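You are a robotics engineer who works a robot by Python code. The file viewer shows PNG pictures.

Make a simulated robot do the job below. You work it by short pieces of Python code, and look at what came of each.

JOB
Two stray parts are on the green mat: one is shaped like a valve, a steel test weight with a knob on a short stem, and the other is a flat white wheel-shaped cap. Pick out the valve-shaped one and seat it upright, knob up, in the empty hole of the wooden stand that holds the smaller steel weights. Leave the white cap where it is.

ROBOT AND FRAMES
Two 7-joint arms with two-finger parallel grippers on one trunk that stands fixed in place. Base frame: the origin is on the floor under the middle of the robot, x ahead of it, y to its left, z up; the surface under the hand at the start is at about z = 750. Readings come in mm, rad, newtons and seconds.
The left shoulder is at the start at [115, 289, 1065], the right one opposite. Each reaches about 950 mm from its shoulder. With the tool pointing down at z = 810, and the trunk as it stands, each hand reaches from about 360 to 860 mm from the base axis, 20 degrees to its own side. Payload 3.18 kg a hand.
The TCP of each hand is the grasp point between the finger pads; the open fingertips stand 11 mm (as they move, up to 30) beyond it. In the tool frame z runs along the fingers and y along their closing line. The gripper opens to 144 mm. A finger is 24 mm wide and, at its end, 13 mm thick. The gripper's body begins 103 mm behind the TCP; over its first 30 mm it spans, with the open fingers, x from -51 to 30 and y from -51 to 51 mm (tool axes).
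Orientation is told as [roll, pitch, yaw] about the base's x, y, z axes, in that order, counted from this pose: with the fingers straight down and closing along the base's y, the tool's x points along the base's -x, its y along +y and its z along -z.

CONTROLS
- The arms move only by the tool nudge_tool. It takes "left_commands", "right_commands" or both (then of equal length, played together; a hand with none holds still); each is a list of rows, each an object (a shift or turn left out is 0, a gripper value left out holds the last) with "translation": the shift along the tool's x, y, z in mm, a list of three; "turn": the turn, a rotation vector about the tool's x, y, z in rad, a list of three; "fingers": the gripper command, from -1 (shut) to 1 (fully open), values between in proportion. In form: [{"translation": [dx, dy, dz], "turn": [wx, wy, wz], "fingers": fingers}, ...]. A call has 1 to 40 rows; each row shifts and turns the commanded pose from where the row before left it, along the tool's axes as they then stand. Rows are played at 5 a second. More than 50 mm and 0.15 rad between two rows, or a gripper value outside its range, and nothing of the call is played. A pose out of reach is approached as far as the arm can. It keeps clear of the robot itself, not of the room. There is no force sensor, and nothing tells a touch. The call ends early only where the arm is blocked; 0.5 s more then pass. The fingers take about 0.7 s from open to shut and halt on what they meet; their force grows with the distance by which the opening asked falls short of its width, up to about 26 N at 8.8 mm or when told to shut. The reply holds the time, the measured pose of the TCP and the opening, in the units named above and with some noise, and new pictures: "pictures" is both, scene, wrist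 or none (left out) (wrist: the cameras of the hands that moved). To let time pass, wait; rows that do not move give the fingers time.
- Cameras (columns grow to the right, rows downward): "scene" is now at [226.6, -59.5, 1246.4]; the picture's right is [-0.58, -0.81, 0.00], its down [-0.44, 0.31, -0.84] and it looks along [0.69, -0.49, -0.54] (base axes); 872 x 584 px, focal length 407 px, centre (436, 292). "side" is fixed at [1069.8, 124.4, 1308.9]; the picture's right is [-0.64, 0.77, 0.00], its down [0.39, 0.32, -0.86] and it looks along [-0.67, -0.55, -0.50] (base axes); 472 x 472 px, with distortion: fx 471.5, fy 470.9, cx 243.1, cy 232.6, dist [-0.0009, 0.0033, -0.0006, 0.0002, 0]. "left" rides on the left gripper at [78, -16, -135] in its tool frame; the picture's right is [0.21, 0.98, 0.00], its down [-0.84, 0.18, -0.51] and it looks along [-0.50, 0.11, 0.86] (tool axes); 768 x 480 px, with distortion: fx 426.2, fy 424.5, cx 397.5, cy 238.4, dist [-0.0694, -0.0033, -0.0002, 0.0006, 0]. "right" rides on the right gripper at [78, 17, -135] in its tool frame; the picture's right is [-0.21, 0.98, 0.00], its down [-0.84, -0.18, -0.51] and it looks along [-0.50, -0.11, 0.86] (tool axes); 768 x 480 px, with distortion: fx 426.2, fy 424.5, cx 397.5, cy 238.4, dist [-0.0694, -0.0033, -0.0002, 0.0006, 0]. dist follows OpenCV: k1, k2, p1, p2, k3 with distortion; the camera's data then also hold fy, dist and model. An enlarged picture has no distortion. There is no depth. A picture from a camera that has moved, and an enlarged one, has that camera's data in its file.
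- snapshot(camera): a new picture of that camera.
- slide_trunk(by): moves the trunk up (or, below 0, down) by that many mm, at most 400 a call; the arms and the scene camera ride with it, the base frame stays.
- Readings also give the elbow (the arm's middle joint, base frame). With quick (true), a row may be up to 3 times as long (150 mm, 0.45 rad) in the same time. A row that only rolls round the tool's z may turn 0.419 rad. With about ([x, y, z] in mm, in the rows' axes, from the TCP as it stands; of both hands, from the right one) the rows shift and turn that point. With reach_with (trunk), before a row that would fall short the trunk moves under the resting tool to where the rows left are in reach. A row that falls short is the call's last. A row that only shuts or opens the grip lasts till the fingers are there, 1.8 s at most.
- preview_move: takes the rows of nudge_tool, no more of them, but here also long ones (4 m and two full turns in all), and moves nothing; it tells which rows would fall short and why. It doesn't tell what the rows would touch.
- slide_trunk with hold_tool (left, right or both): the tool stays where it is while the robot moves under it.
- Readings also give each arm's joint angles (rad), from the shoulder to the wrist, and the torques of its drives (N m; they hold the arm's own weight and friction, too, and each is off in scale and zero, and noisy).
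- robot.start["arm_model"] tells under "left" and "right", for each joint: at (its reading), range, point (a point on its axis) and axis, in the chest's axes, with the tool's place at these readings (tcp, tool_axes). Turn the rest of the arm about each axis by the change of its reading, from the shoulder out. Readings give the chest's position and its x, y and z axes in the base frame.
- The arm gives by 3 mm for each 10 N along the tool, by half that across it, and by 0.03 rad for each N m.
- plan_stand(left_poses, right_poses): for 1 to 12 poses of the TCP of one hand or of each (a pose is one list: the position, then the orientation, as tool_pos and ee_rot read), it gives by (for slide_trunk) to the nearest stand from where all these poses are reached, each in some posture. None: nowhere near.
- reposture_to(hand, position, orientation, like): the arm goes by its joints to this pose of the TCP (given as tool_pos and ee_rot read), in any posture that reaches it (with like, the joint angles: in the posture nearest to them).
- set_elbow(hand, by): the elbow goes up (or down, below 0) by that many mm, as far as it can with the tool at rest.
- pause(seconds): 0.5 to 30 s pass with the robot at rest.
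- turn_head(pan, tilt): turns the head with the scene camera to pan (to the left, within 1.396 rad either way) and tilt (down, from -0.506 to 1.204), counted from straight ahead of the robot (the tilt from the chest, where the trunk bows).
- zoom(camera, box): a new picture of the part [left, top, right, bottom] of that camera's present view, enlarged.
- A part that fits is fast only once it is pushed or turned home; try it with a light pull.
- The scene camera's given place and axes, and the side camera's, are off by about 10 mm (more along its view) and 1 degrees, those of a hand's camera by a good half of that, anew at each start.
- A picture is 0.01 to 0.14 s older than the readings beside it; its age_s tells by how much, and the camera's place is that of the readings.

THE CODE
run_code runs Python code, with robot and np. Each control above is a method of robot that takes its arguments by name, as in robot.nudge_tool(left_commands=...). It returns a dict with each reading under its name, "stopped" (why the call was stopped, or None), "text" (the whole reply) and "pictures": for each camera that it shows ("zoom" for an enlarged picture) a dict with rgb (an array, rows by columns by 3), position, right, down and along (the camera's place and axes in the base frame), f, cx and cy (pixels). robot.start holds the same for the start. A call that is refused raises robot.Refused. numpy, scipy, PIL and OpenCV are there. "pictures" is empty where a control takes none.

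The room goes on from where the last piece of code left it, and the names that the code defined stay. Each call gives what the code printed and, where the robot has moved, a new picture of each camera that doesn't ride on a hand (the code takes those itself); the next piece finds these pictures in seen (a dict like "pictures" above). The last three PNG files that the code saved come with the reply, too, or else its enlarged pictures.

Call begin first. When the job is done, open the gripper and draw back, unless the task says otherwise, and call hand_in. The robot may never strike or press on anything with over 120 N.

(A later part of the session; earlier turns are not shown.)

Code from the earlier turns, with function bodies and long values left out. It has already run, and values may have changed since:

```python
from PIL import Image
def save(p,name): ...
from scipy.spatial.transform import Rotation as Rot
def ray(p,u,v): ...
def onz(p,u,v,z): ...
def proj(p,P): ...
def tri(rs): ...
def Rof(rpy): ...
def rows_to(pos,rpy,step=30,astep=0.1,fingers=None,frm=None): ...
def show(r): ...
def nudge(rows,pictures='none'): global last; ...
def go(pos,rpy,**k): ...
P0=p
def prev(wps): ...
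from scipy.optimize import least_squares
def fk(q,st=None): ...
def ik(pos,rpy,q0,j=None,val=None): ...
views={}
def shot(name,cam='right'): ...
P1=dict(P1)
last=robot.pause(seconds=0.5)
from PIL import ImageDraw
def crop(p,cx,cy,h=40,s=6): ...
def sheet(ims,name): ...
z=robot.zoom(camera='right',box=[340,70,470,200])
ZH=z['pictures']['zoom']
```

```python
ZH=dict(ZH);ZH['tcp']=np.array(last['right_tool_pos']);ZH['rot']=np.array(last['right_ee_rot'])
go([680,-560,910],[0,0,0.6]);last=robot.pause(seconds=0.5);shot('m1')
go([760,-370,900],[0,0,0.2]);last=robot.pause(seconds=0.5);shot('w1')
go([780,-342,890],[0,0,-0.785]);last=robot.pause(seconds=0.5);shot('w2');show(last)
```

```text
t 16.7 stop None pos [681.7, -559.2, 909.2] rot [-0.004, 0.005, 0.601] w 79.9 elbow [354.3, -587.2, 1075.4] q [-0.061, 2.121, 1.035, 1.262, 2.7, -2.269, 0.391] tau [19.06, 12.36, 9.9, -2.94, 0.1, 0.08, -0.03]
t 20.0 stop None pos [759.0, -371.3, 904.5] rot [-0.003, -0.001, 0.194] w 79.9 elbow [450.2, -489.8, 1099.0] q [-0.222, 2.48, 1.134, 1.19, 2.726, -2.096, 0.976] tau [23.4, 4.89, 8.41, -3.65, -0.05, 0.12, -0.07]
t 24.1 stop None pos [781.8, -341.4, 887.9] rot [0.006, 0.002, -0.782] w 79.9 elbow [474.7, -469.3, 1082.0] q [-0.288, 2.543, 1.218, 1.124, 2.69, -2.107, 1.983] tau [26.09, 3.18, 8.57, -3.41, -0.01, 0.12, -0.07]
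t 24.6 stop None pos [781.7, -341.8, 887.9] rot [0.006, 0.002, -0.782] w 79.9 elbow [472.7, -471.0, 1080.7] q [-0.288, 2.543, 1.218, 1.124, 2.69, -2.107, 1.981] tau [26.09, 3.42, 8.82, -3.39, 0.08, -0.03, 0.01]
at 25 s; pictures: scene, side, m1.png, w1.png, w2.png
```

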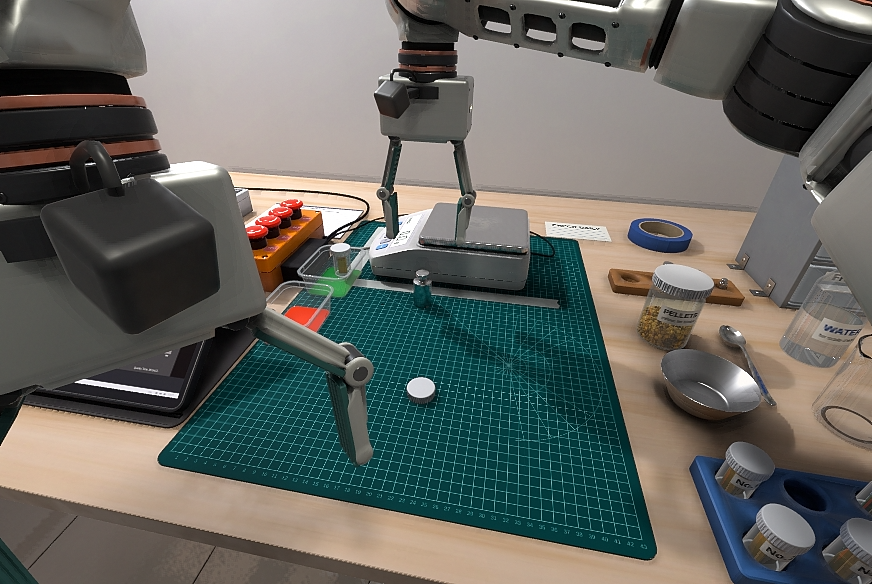

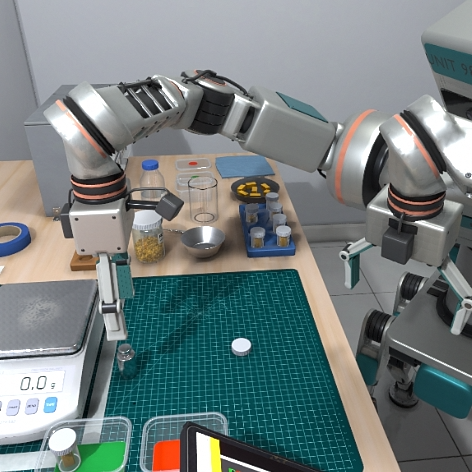

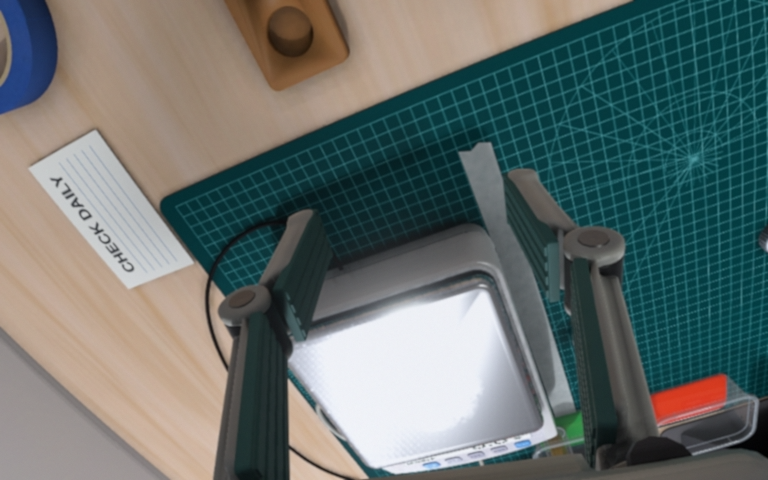

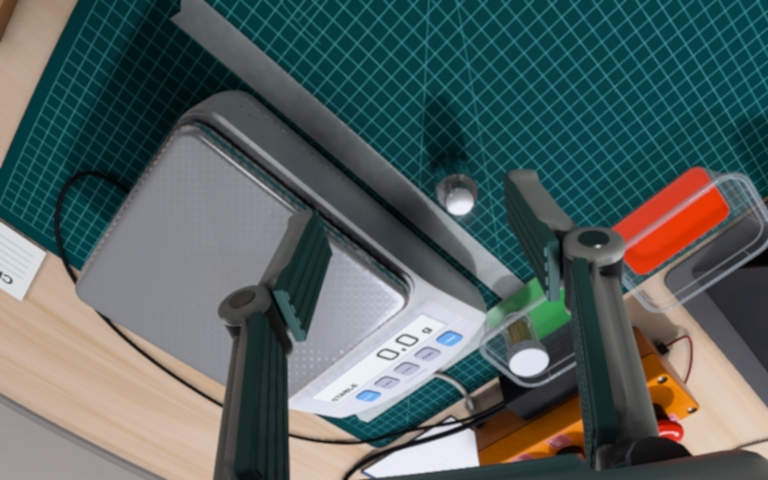

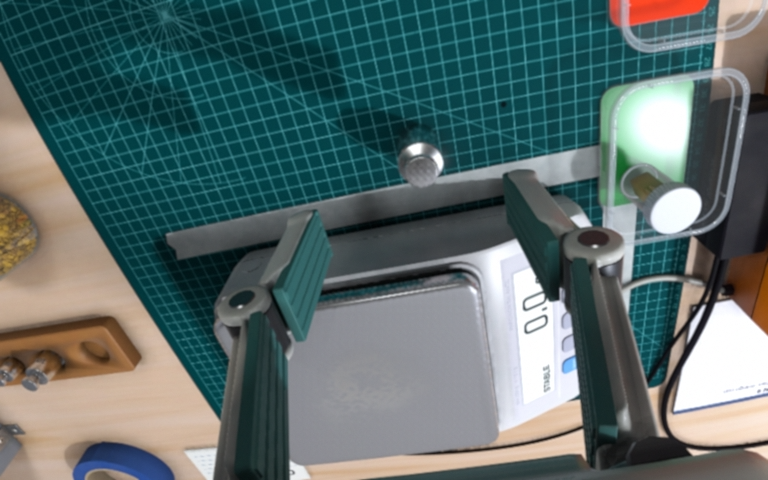

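```python
P0=dict(P0);P0['rot']=np.array([0.002,0,-0.782]);P0['tcp']=np.array([602.6,-369.8,1001.4]);views['v0']=P0
obs={'hole':dict(v0=(308,329),v1=(265,308),h1=(326.5,148.7),h2=(393,139.7),h3=(403,134.7),m1=(290,31),w2=(95,351)),
'star':dict(v0=(429,98),h3=(714,293),m1=(694,159),w2=(167,17)),
'cA':dict(h1=(378,315),v1=(321,412),v0=(345,412),h3=(172,175),m1=(96,129)),
'cB':dict(h1=(514,294),v1=(429,399),v0=(434,401),h2=(409,354),m1=(193,263),w1=(46,252)),
'cC':dict(h1=(518,352),v1=(439,438),v0=(441,433),h2=(368,398),h3=(162,322),m1=(129,289),w1=(22,300)),
'cD':dict(h1=(394,370),v1=(338,451),v0=(358,444),h3=(86,195),m1=(29,168)),
'T1':dict(v0=(387,243),v1=(363,187),h2=(615,116),m1=(490,142),w2=(167,233)),
'T2':dict(v0=(392,261),v1=(368,213),h2=(589,142),m1=(459,152),w2=(178,259),w1=(171,19)),
'knob':dict(v1=(657,117),w1=(459,202),w2=(422,172)),
'k100':dict(h1=(252,177),h2=(322,110),h3=(384,64),v0=(263,354),w2=(32,382)),
'vial':dict(v0=(748,226),w1=(529,362),w2=(676,210)),
'dot':dict(v1=(698,65),w2=(503,103))}
def corr(p,x,dv=None):
    Rc=np.array([p['right'],p['down'],p['along']]).T
    q=dict(p);pos=np.array(p['position'])+Rc@x[:3];R=Rc@Rot.from_rotvec(x[3:6]).as_matrix()
    if dv is not None:
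        pos=pos+dv[:3];R=Rot.from_rotvec(dv[3:]).as_matrix()@R
    q['position']=pos;q['right'],q['down'],q['along']=R.T;return q
def BA():
    names=list(obs);vn=sorted({k for o in obs.values() for k in o})
    X0=np.concatenate([np.zeros(6),np.zeros(6*len(vn))]+[tri([ray(views[k],*uv) for k,uv in obs[n].items()])[0] for n in names])
    def f(X):
        dv=X[6:6+6*len(vn)].reshape(-1,6);Ps=X[6+6*len(vn):].reshape(-1,3)
        cv={k:corr(views[k],X[:6],dv[i]) for i,k in enumerate(vn)}
        e=[]
        for n,P in zip(names,Ps):
            for k,uv in obs[n].items(): e+=list((proj(cv[k],P)-uv)/0.8)
        e+=list(X[:3]/5)+list(X[3:6]/0.012)+list((dv[:,:3]/0.8).ravel())+list((dv[:,3:]/0.002).ravel())
        return np.array(e)
    s=least_squares(f,X0,loss='soft_l1',x_scale='jac')
    X=s.x;cov=np.linalg.inv(s.jac.T@s.jac);sd_=np.sqrt(np.diag(cov))
    print('mount',X[:6],sd_[:6],'rms',np.sqrt(np.mean(s.fun**2)))
    Ps=X[6+6*len(vn):].reshape(-1,3)
    for n,P,d in zip(names,Ps,sd_[6+6*len(vn):].reshape(-1,3)):print(n,P,d)
    print(dict(zip(vn,X[6:6+6*len(vn)].reshape(-1,6).round(4).tolist())))
    return X[:6],dict(zip(names,Ps))
MX,L=BA()
ZW=robot.zoom(camera='right',box=[360,100,480,210])['pictures']['zoom'];save(ZW,'z.png')
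```

```text
mount [-5.097 -4.435 -2.389  0.01  -0.012 -0.001] [1.082 3.401 5.346 0.003 0.003 0.003] rms 0.5651568010060669
hole [ 647.303 -655.003  756.879] [0.981 0.984 6.42 ]
star [ 616.114 -356.655  745.439] [1.179 1.166 6.378]
cA [ 765.379 -777.229  743.699] [1.438 1.527 6.676]
cB [ 855.244 -687.409  744.92 ] [1.465 1.234 6.525]
cC [ 908.136 -740.595  744.399] [1.733 1.401 6.583]
cD [ 816.51  -828.911  746.625] [1.829 1.949 6.767]
T1 [ 665.534 -504.324  745.685] [0.926 0.939 6.381]
T2 [ 680.931 -521.975  745.939] [0.881 0.9   6.355]
knob [ 788.494 -340.79   799.511] [1.191 1.013 6.603]
k100 [ 613.19  -688.997  787.318] [1.077 1.083 6.425]
vial [ 935.263 -276.186  792.456] [3.314 1.397 7.17 ]
dot [ 818.947 -289.205  746.192] [1.697 1.215 7.065]
{'h1': [-0.2973, 0.7399, 0.025, 0.0011, 0.0002, 0.0003], 'h2': [-0.4234, -0.4534, 0.0088, -0.0012, 0.0005, 0.001], 'h3': [-0.0751, -0.1241, -0.6241, -0.0007, 0.0005, -0.0006], 'm1': [0.4524, 0.0922, 0.0725, 0.0003, -0.0005, -0.0011], 'v0': [0.1627, -0.8104, 1.2464, -0.0008, -0.0015, -0.0012], 'v1': [0.7911, 0.2948, -0.3153, 0.0001, -0.0012, 0.0014], 'w1': [-0.0847, 0.3752, 0.2215, -0.0001, 0.0002, -0.0002], 'w2': [-0.3286, -0.1683, -0.2146, -0.0002, 0.0008, 0.0004]}
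at 25 s; pictures: z.png
```

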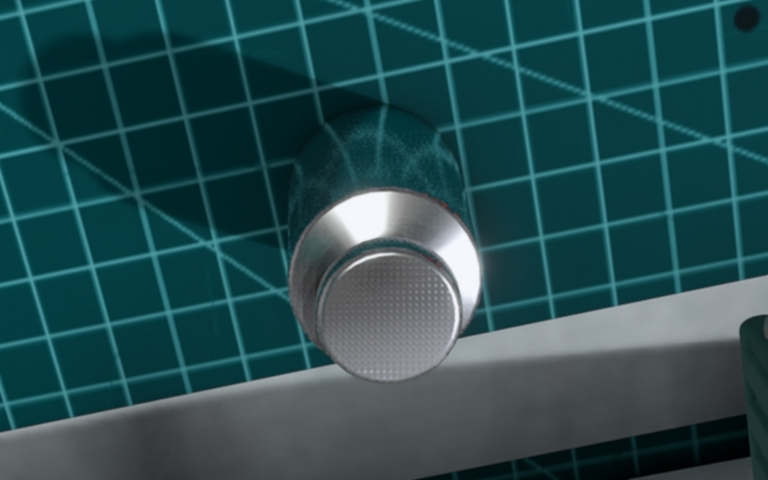

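```python
MX2=MX.copy()
# shift mount along tool z so that the table comes out at 750
Rc=np.array([views['w2']['right'],views['w2']['down'],views['w2']['along']]).T
MX2[:3]+=Rc.T@np.array([0,0,5.5])
C=lambda p:corr(p,MX2)
cw=C(ZW)
print('knob',onz(cw,388,317,805),'knob r',np.linalg.norm(onz(cw,316,317,805)-onz(cw,461,317,805)))
print('body dia',np.linalg.norm(onz(cw,289,278,790)-onz(cw,482,278,790)),onz(cw,385.5,278,790))
ch=C(ZH);print('hole',onz(ch,376,244,763),np.linalg.norm(onz(ch,291,244,763)-onz(ch,461,244,763)))
def fw(w):return -1+2*w/144.
go([788.5,-340.8,850],[0,0,-0.785],step=15,fingers=fw(52));last=robot.pause(seconds=0.6);show(last)
shot('w3')
A=robot.zoom(camera='side',box=[80,290,170,380])['pictures']['zoom'];save(A,'a.png')
B=robot.zoom(camera='scene',box=[350,215,500,315])['pictures']['zoom'];save(B,'b.png')
```

```text
knob [ 788.798 -341.121  805.   ] knob r 18.846242656519678
body dia 26.461316773480696 [ 789.063 -341.034  790.   ]
hole [ 647.819 -654.112  763.   ] 30.142660819171752
t 25.9 stop None pos [788.1, -339.3, 849.3] rot [0.002, 0.001, -0.784] w 51.6 elbow [478.9, -476.1, 1061.9] q [-0.332, 2.527, 1.225, 1.157, 2.615, -2.03, 1.955] tau [27.51, 2.99, 9.13, -2.85, 0.18, -0.06, 0.03]
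t 26.5 stop None pos [788.5, -340.6, 850.8] rot [0.002, 0.001, -0.782] w 51.6 elbow [479.5, -475.8, 1063.2] q [-0.33, 2.527, 1.225, 1.157, 2.616, -2.03, 1.955] tau [26.74, 3.28, 8.89, -3.07, 0.04, 0.04, -0.01]
at 26 s; pictures: scene, side, w3.png, a.png, b.png
```

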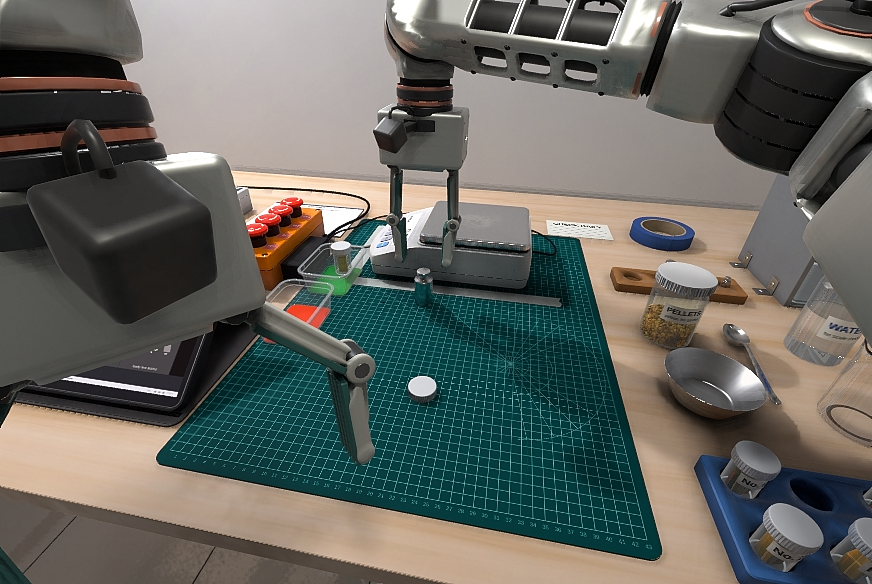

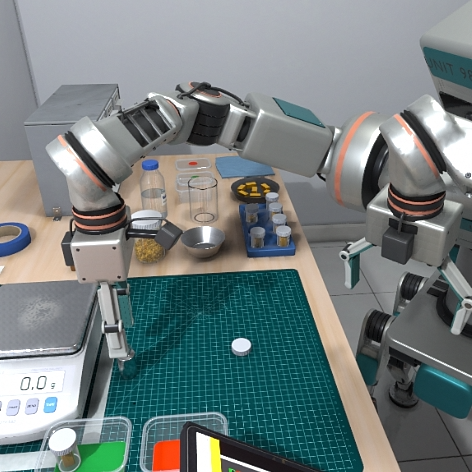

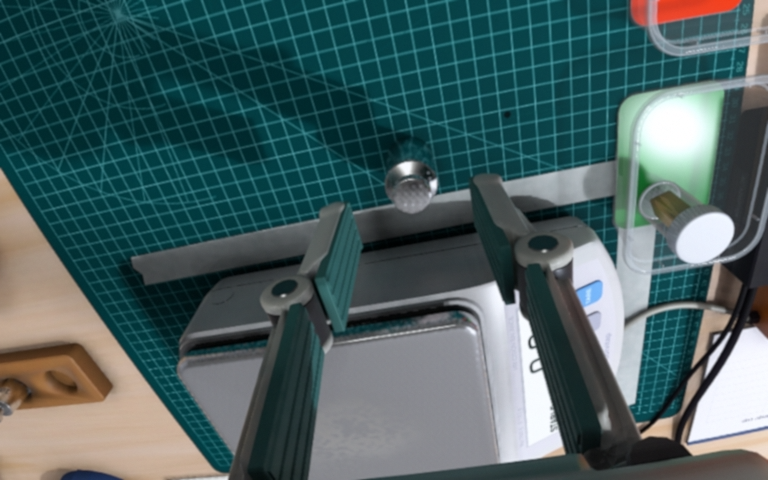

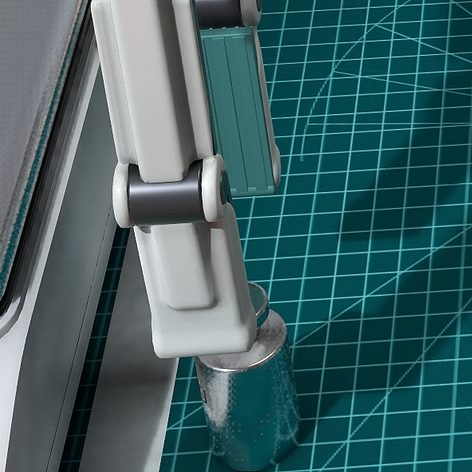

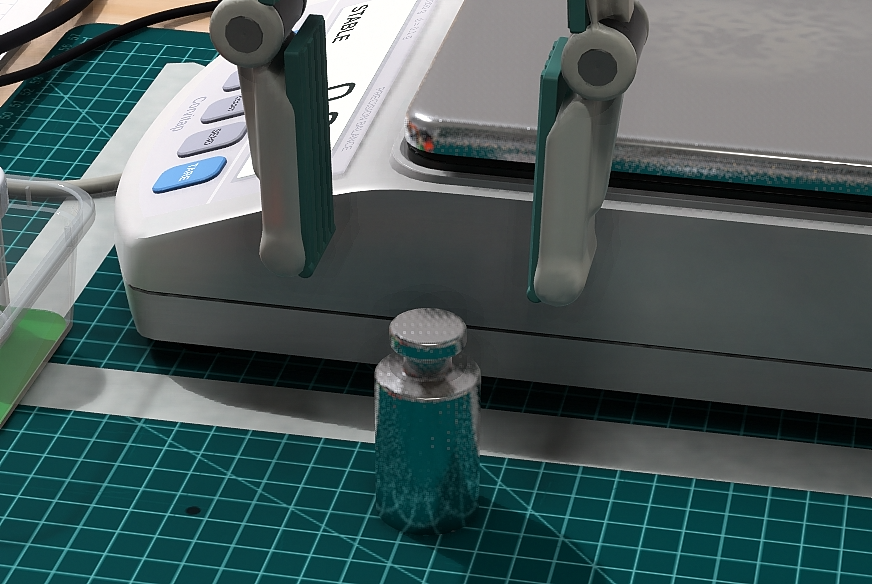

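```python
nudge([{'translation':[0,0,10]}]*5);last=robot.pause(seconds=0.6);show(last)
shot('w4')
A=robot.zoom(camera='side',box=[80,310,170,400])['pictures']['zoom'];save(A,'a.png')
B=robot.zoom(camera='scene',box=[350,235,500,335])['pictures']['zoom'];save(B,'b.png')
```

```text
t 28.0 stop None pos [787.4, -340.4, 798.2] rot [0.001, 0.003, -0.785] w 51.6 elbow [478.9, -482.6, 1044.2] q [-0.457, 2.501, 1.229, 1.211, 2.496, -1.901, 1.913] tau [27.61, 2.49, 9.72, -2.31, 0.01, 0.04, 0.03]
t 28.6 stop None pos [787.0, -340.7, 800.2] rot [0.004, 0.002, -0.781] w 51.6 elbow [480.3, -482.7, 1045.3] q [-0.454, 2.501, 1.23, 1.211, 2.496, -1.902, 1.915] tau [26.83, 2.72, 9.27, -2.71, 0.08, 0.01, -0.02]
at 29 s; pictures: scene, side, w4.png, a.png, b.png
```

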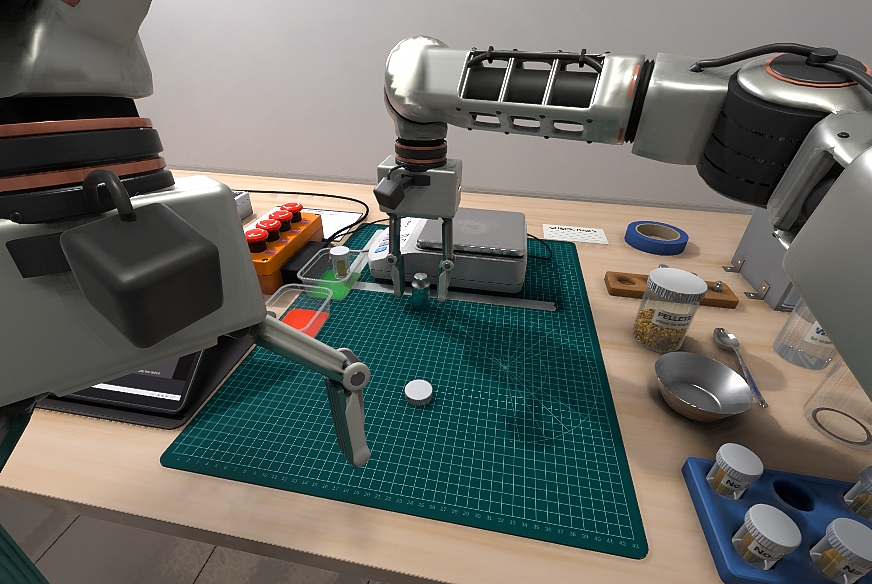

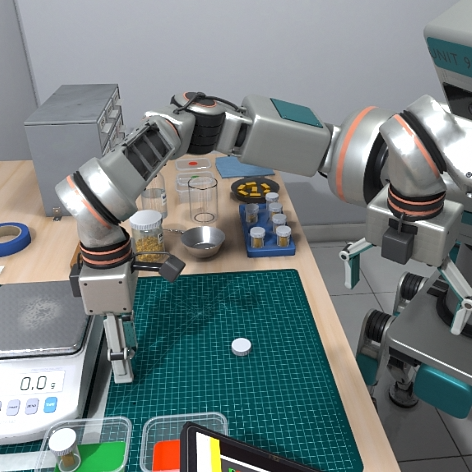

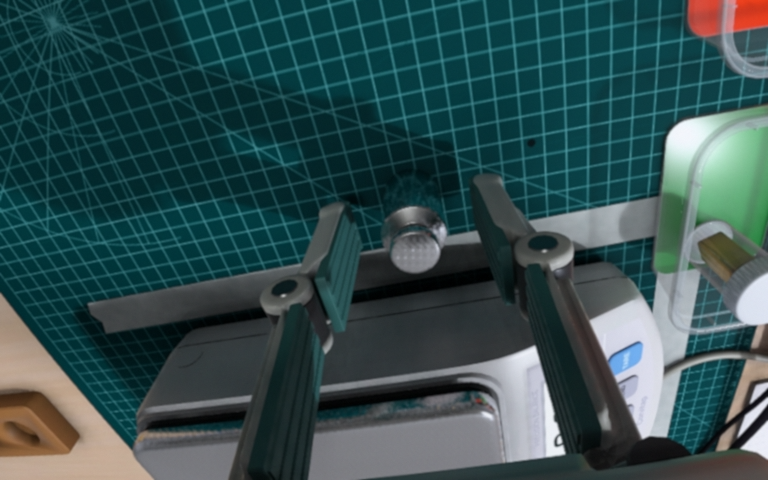

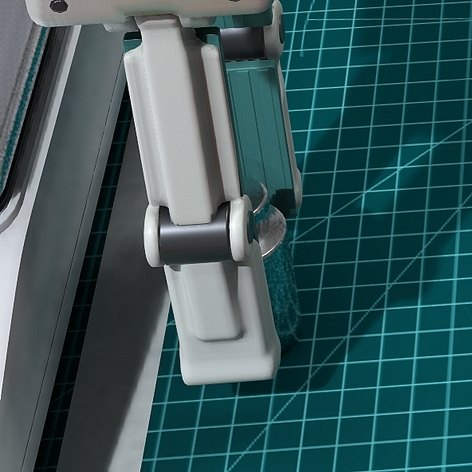

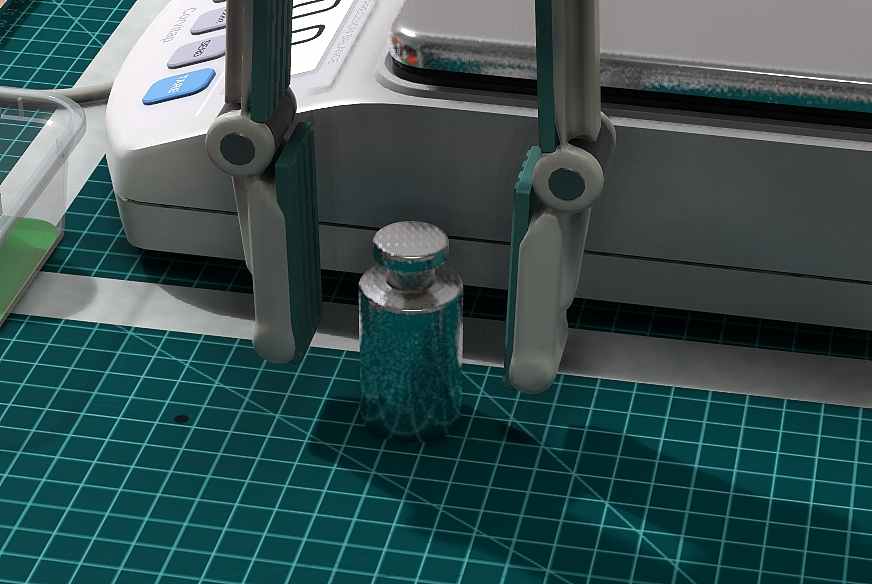

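```python
Zg=robot.zoom(camera='right',box=[300,150,530,294])['pictures']['zoom']
cg=C(Zg);T=np.array(last['right_tool_pos']);Rt=Rof(last['right_ee_rot'])
im=Image.fromarray(Zg['rgb']);d=ImageDraw.Draw(im)
def mark(d,p,P,c='red',r=3):
    u,v=proj(p,P);d.ellipse([u-r,v-r,u+r,v+r],outline=c)
for sx in (-12,12):
    for sy in (-26,26): mark(d,cg,T+Rt@[sx,sy,28.5])
for a in np.linspace(0,6.28,24):
    mark(d,cg,T+Rt@[9.4*np.cos(a),9.4*np.sin(a),-5],'yellow',1)
    mark(d,cg,T+Rt@[13.2*np.cos(a),13.2*np.sin(a),48.5],'cyan',1)
im.save('z.png')
print(Rt.T@(onz(C(views['w4']),415,252,805)-T))
```

```text
[-1.519 -0.937 -4.807]
at 29 s; pictures: z.png
```

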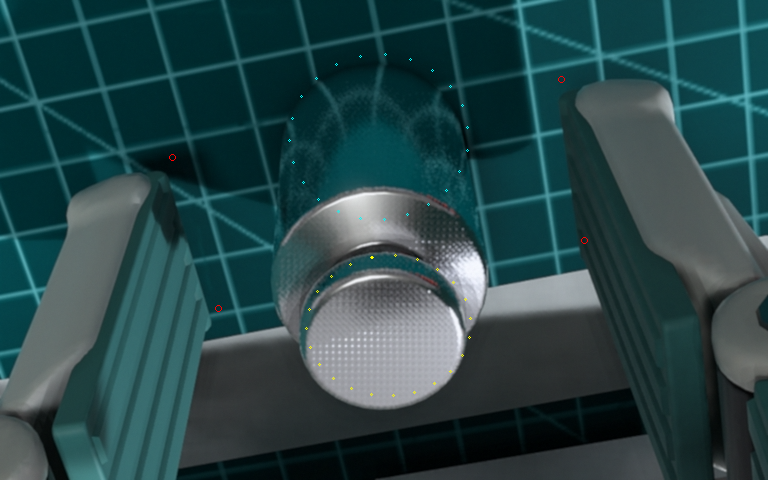

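```python
nudge([{'translation':[-0.6,0,0],'fingers':fw(42)},{'fingers':fw(34)},{'fingers':fw(28)},{'fingers':fw(22)},{'fingers':fw(14)},{'fingers':-1},{}])
last=robot.pause(seconds=0.5);show(last)
Tg=np.array(last['right_tool_pos'])
G0=robot.zoom(camera='right',box=[300,150,530,294])['pictures']['zoom'];save(G0,'g0.png')
nudge([{'translation':[0,0,-5]}]*2+[{'translation':[0,0,-10]}]*2);last=robot.pause(seconds=0.6);show(last)
G1=robot.zoom(camera='right',box=[300,150,530,294])['pictures']['zoom'];save(G1,'g1.png')
B=robot.zoom(camera='scene',box=[350,225,500,325])['pictures']['zoom'];save(B,'b.png')
```

```text
t 32.2 stop None pos [788.4, -341.4, 799.7] rot [-0.002, 0.0, -0.782] w 26.3 elbow [480.8, -482.8, 1046.7] q [-0.456, 2.508, 1.225, 1.201, 2.499, -1.906, 1.911] tau [24.44, 3.0, 8.36, -2.72, -0.03, 0.13, -0.11]
t 32.7 stop None pos [788.4, -341.4, 799.7] rot [0.0, 0.0, -0.782] w 26.3 elbow [480.8, -482.8, 1046.7] q [-0.456, 2.508, 1.225, 1.201, 2.499, -1.906, 1.911] tau [24.26, 3.03, 8.1, -2.46, 0.13, 0.07, -0.04]
t 34.0 stop None pos [787.8, -343.5, 829.0] rot [-0.006, 0.002, -0.784] w 26.3 elbow [480.3, -473.7, 1058.4] q [-0.403, 2.527, 1.206, 1.164, 2.564, -1.96, 1.918] tau [28.77, 4.18, 9.68, -3.88, 0.13, -0.07, 0.0]
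t 34.6 stop None pos [787.7, -343.3, 829.5] rot [-0.005, -0.002, -0.782] w 26.3 elbow [480.3, -473.7, 1058.4] q [-0.403, 2.527, 1.206, 1.164, 2.564, -1.96, 1.918] tau [27.74, 3.87, 9.9, -3.15, 0.05, 0.11, -0.01]
at 35 s; pictures: scene, side, g0.png, g1.png, b.png
```

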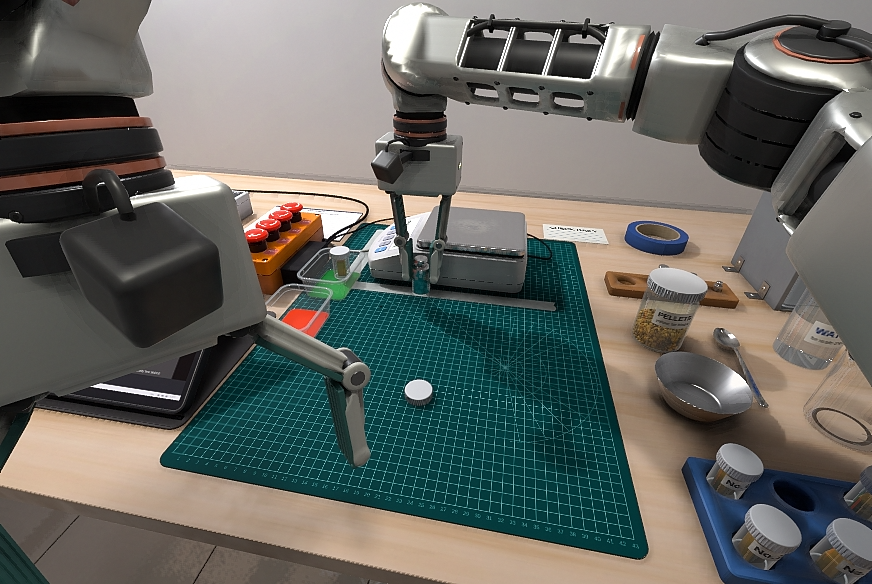

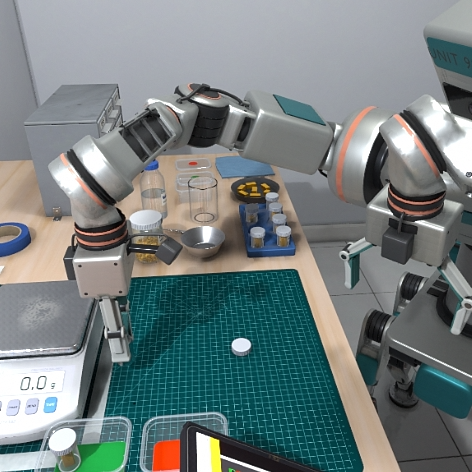

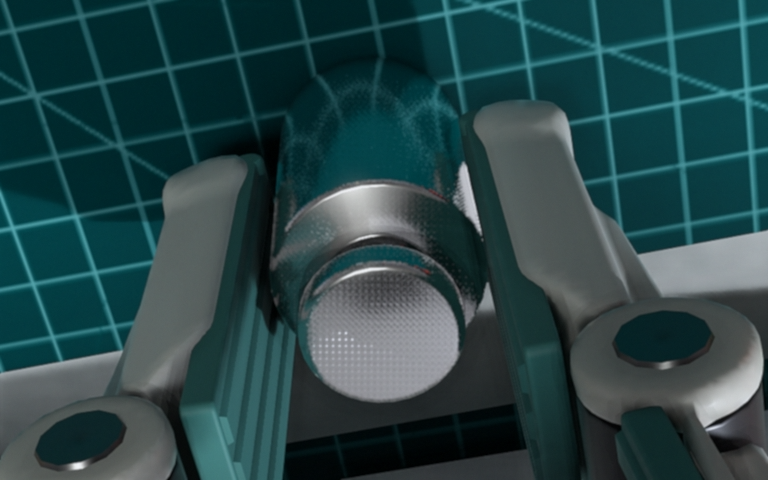

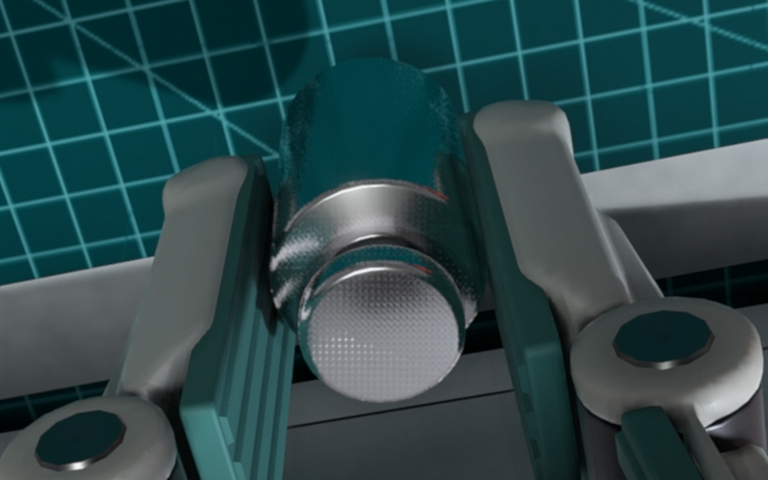

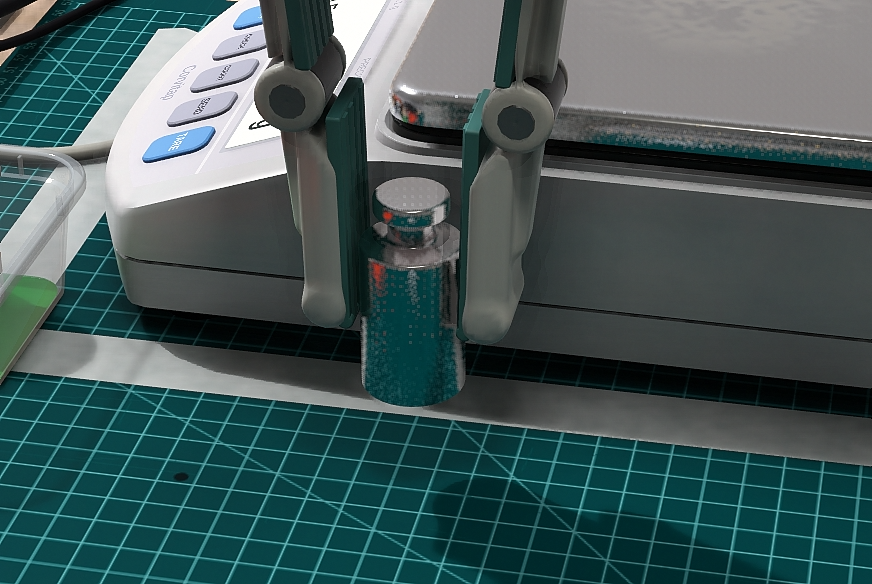

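```python
go([783,-346,900],[0,0,-0.785],step=15)
go([648,-654,900],[0,0,0.785],step=18,astep=0.08)
last=robot.pause(seconds=0.6);show(last)
go([647.5,-654.5,850],[0,0,0.785],step=12);last=robot.pause(seconds=0.8);show(last)
shot('p1')
G2=robot.zoom(camera='right',box=[290,110,520,254])['pictures']['zoom'];save(G2,'g2.png')
A=robot.zoom(camera='side',box=[45,190,135,280])['pictures']['zoom'];save(A,'a.png')
```

```text
t 36.3 stop None pos [782.9, -344.3, 899.1] rot [0.004, 0.001, -0.79] w 26.3 elbow [474.3, -466.2, 1082.3] q [-0.321, 2.552, 1.267, 1.084, 2.693, -2.164, 2.009] tau [27.67, 4.56, 9.25, -3.38, -0.01, 0.15, -0.04]
t 41.7 stop None pos [648.3, -654.8, 902.3] rot [-0.002, 0.001, 0.783] w 26.3 elbow [336.6, -611.5, 1029.2] q [-0.305, 1.976, 1.4, 1.136, 2.63, -2.529, 0.187] tau [18.05, 11.3, 9.23, -0.05, -0.07, 0.08, -0.01]
t 42.3 stop None pos [648.8, -654.1, 901.8] rot [-0.002, 0.001, 0.783] w 26.3 elbow [336.6, -611.5, 1029.2] q [-0.305, 1.976, 1.4, 1.136, 2.63, -2.529, 0.185] tau [18.52, 11.06, 9.54, -0.33, 0.09, -0.03, 0.01]
t 44.5 stop None pos [647.4, -654.6, 847.7] rot [-0.002, 0.001, 0.783] w 26.3 elbow [323.9, -620.0, 1006.6] q [-0.401, 1.911, 1.408, 1.232, 2.492, -2.344, 0.084] tau [18.12, 9.2, 10.4, -0.37, -0.08, 0.11, -0.03]
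t 45.3 stop None pos [647.3, -654.6, 847.6] rot [-0.002, 0.001, 0.783] w 26.3 elbow [323.9, -620.0, 1006.6] q [-0.401, 1.911, 1.408, 1.232, 2.494, -2.344, 0.084] tau [18.58, 9.6, 10.47, -0.43, 0.03, 0.01, 0.0]
at 45 s; pictures: scene, side, p1.png, g2.png, a.png
```

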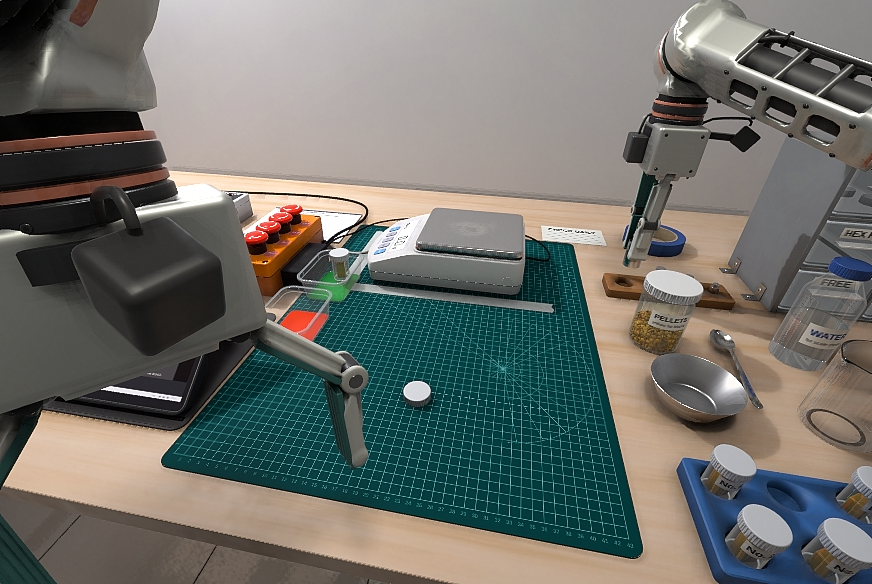

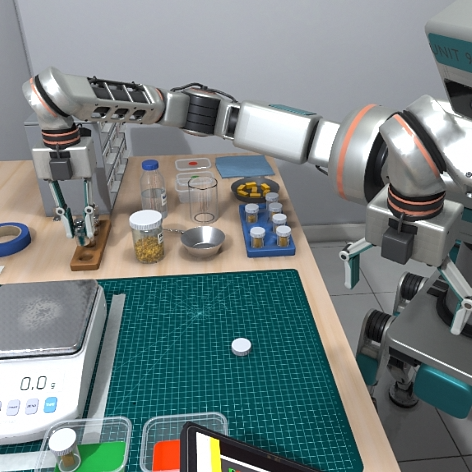

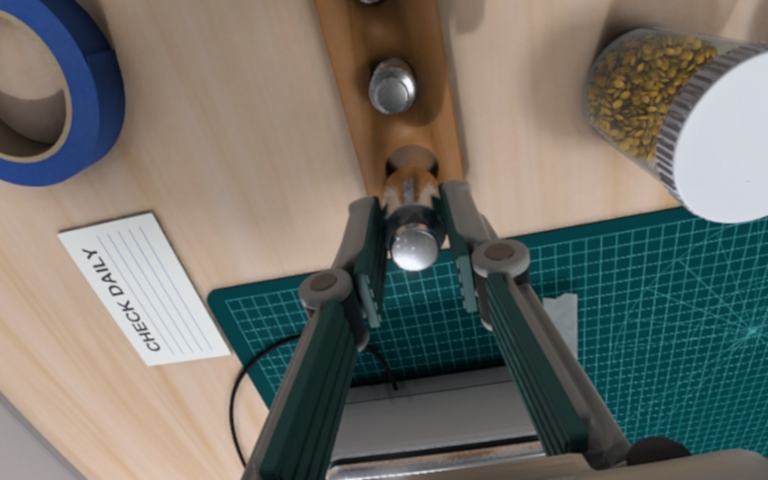

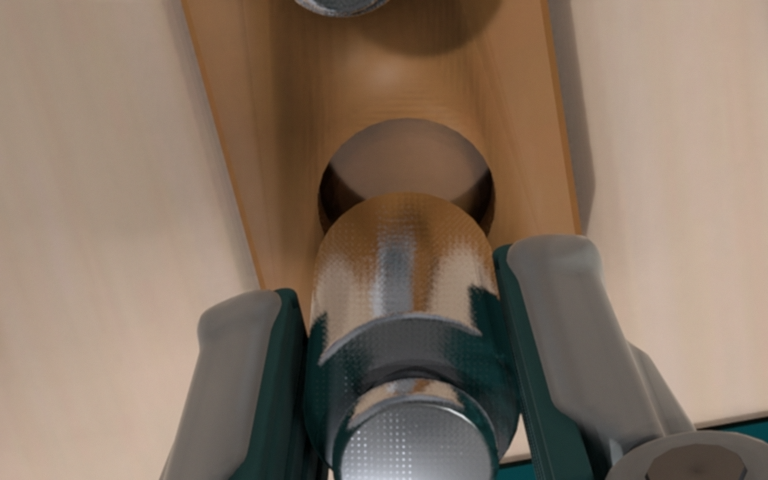

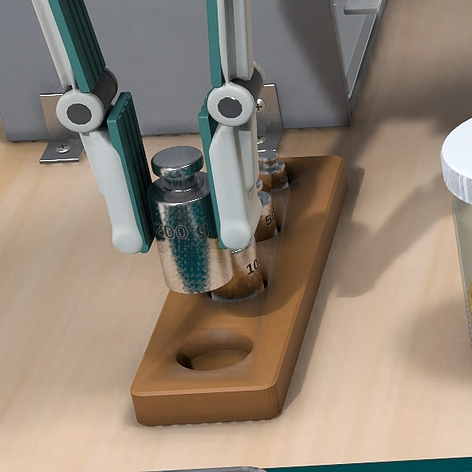

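```python
last=robot.set_elbow(hand='right',by=50);show(last)
def circ_on(p,uvs,z):
    P=np.array([onz(p,u,v,z)[:2] for u,v in uvs])
    s=least_squares(lambda x:np.linalg.norm(P-x[:2],axis=1)-x[2],[*P.mean(0),14]);return s.x
c2=C(G2)
hp=[(319,200),(324,173),(345,142),(375,124),(408,118),(440,124),(470,145),(489,172),(495,200)]
wp=[(316,265),(324,234),(345,211),(375,197),(408,192),(440,198),(465,212),(485,236),(493,262)]
print('hole',circ_on(c2,hp,763),'weight',circ_on(c2,wp,847.6-48.2))
go([647.5,-654.5,822],[0,0,0.785],step=7);last=robot.pause(seconds=0.8);show(last)
G3=robot.zoom(camera='right',box=[340,130,484,220])['pictures']['zoom'];save(G3,'g3.png')
A=robot.zoom(camera='side',box=[48,205,126,283])['pictures']['zoom'];save(A,'a.png')
B=robot.zoom(camera='scene',box=[560,220,710,320])['pictures']['zoom'];save(B,'b.png')
```

```text
t 47.0 stop None pos [647.6, -655.5, 847.1] rot [0.003, 0.003, 0.781] w 26.3 elbow [314.9, -617.0, 1050.1] q [-0.08, 1.969, 0.89, 1.227, 2.531, -2.101, -0.093] tau [18.92, 15.28, 10.79, -2.24, 0.08, -0.1, 0.04]
hole [ 649.769 -654.869   14.977] weight [ 648.148 -657.072   13.219]
t 48.4 stop None pos [648.4, -654.5, 823.2] rot [0.002, -0.006, 0.793] w 26.3 elbow [314.6, -620.5, 1029.7] q [-0.049, 1.939, 0.881, 1.267, 2.503, -2.065, -0.108] tau [18.67, 15.76, 10.33, -2.58, 0.15, -0.07, -0.01]
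t 49.2 stop None pos [647.9, -652.8, 823.1] rot [0.002, -0.006, 0.793] w 26.3 elbow [314.6, -620.5, 1029.7] q [-0.049, 1.939, 0.881, 1.267, 2.503, -2.065, -0.108] tau [17.76, 16.33, 10.48, -2.31, 0.07, 0.03, -0.02]
at 49 s; pictures: scene, side, g3.png, a.png, b.png
```

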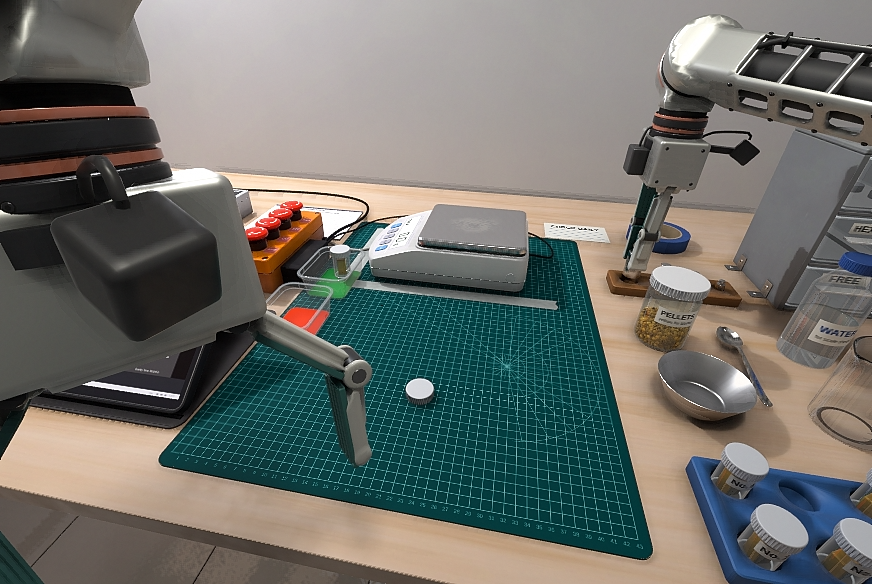

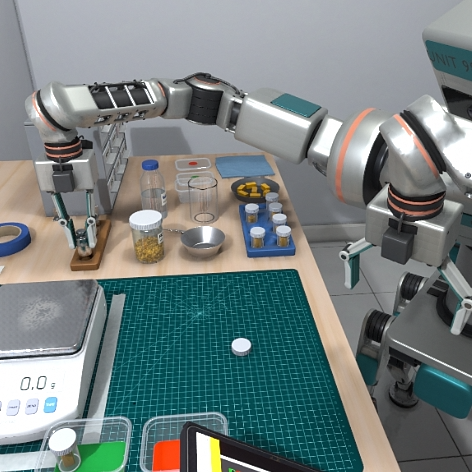

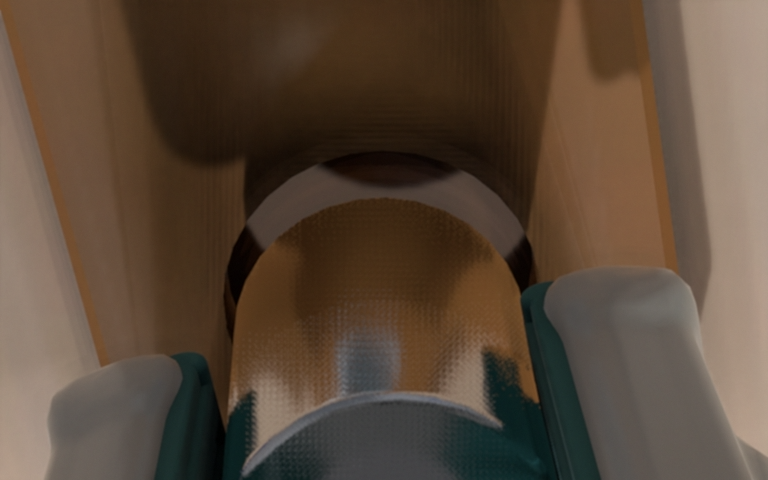

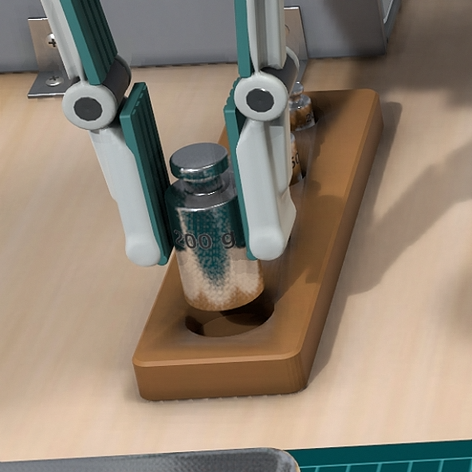

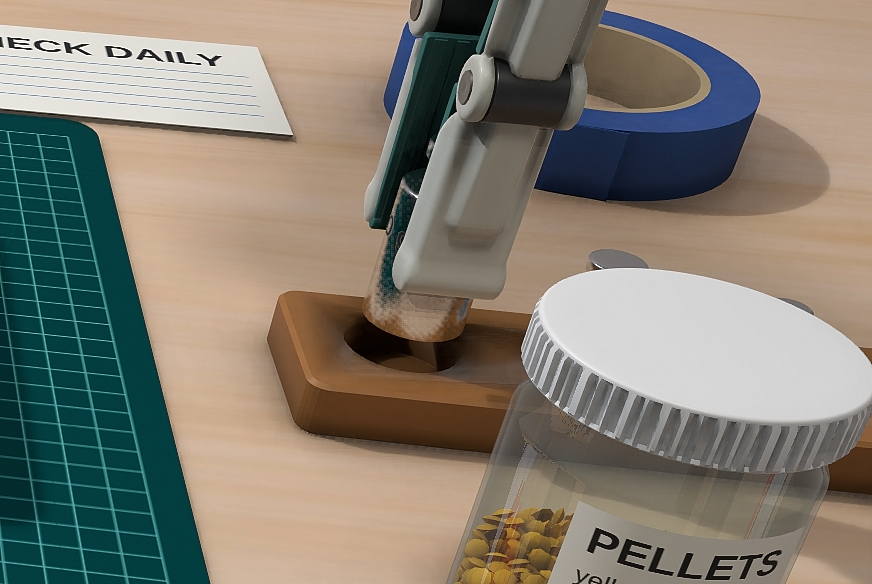

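```python
c3=C(G3)
hp=[(224,290),(229,260),(245,225),(280,187),(322,163),(380,151),(440,160),(480,183),(520,222),(533,260)]
wp=[(235,320),(244,283),(265,250),(300,220),(340,203),(380,197),(430,205),(470,225),(500,255),(520,290)]
for zh in (763,765,767):
    h=circ_on(c3,hp,zh);w=circ_on(c3,wp,823.1-48.2);print(zh,h,w,h[:2]-w[:2])
Ph=tri([ray(A,230,319),ray(B,402,347)]);Pw=tri([ray(A,225,292),ray(B,416,316)]);print(Ph,Pw,Ph[0]-Pw[0])
sheet([Image.fromarray(A['rgb']).crop((160,250,300,360)).resize((700,550),Image.BICUBIC),Image.fromarray(B['rgb']).crop((340,275,480,385)).resize((700,550),Image.BICUBIC)],'c.png')
```

```text
763 [ 649.273 -654.655   15.232] [ 648.018 -655.952   13.379] [1.255 1.297]
765 [ 648.586 -655.167   15.081] [ 648.018 -655.952   13.379] [0.568 0.786]
767 [ 647.899 -655.678   14.93 ] [ 648.018 -655.952   13.379] [-0.119  0.274]
(array([ 635.562, -664.306,  754.233]), [np.float64(3.2968087109253736), np.float64(3.2968087109254527)]) (array([ 634.765, -665.497,  764.543]), [np.float64(3.376389896975933), np.float64(3.3763898969758563)]) [  0.798   1.191 -10.31 ]
at 49 s; pictures: c.png
```

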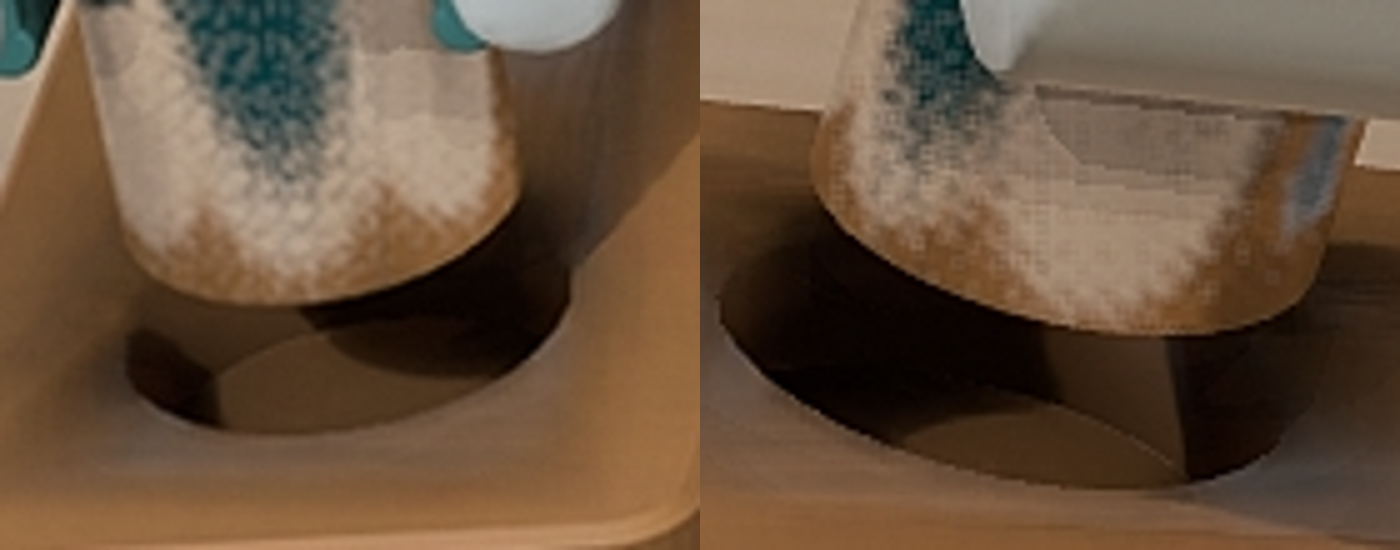

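```python
def look():
    global G3,A,B
    G3=robot.zoom(camera='right',box=[340,130,484,220])['pictures']['zoom'];save(G3,'g3.png')
    A=robot.zoom(camera='side',box=[48,205,126,283])['pictures']['zoom']
    B=robot.zoom(camera='scene',box=[560,220,710,320])['pictures']['zoom']
    sheet([Image.fromarray(A['rgb']).crop((160,250,300,360)).resize((700,550),Image.BICUBIC),Image.fromarray(B['rgb']).crop((340,275,480,385)).resize((700,550),Image.BICUBIC)],'c.png')
nudge([{'translation':[-1.1,0,2.5]},{'translation':[0,0,2.5]},{'translation':[0,0,2]}]);last=robot.pause(seconds=0.8);show(last);look()
```

```text
t 50.2 stop None pos [649.7, -651.6, 815.2] rot [0.002, -0.006, 0.793] w 26.3 elbow [315.4, -622.3, 1028.7] q [-0.061, 1.936, 0.88, 1.276, 2.489, -2.042, -0.117] tau [17.59, 15.1, 10.64, -1.78, -0.07, 0.08, -0.02]
t 51.0 stop None pos [649.6, -651.6, 815.1] rot [0.002, -0.006, 0.793] w 26.3 elbow [315.4, -622.3, 1028.7] q [-0.061, 1.936, 0.88, 1.276, 2.489, -2.042, -0.117] tau [17.97, 15.9, 10.66, -2.44, 0.04, 0.01, -0.01]
at 51 s; pictures: scene, side, g3.png, c.png
```

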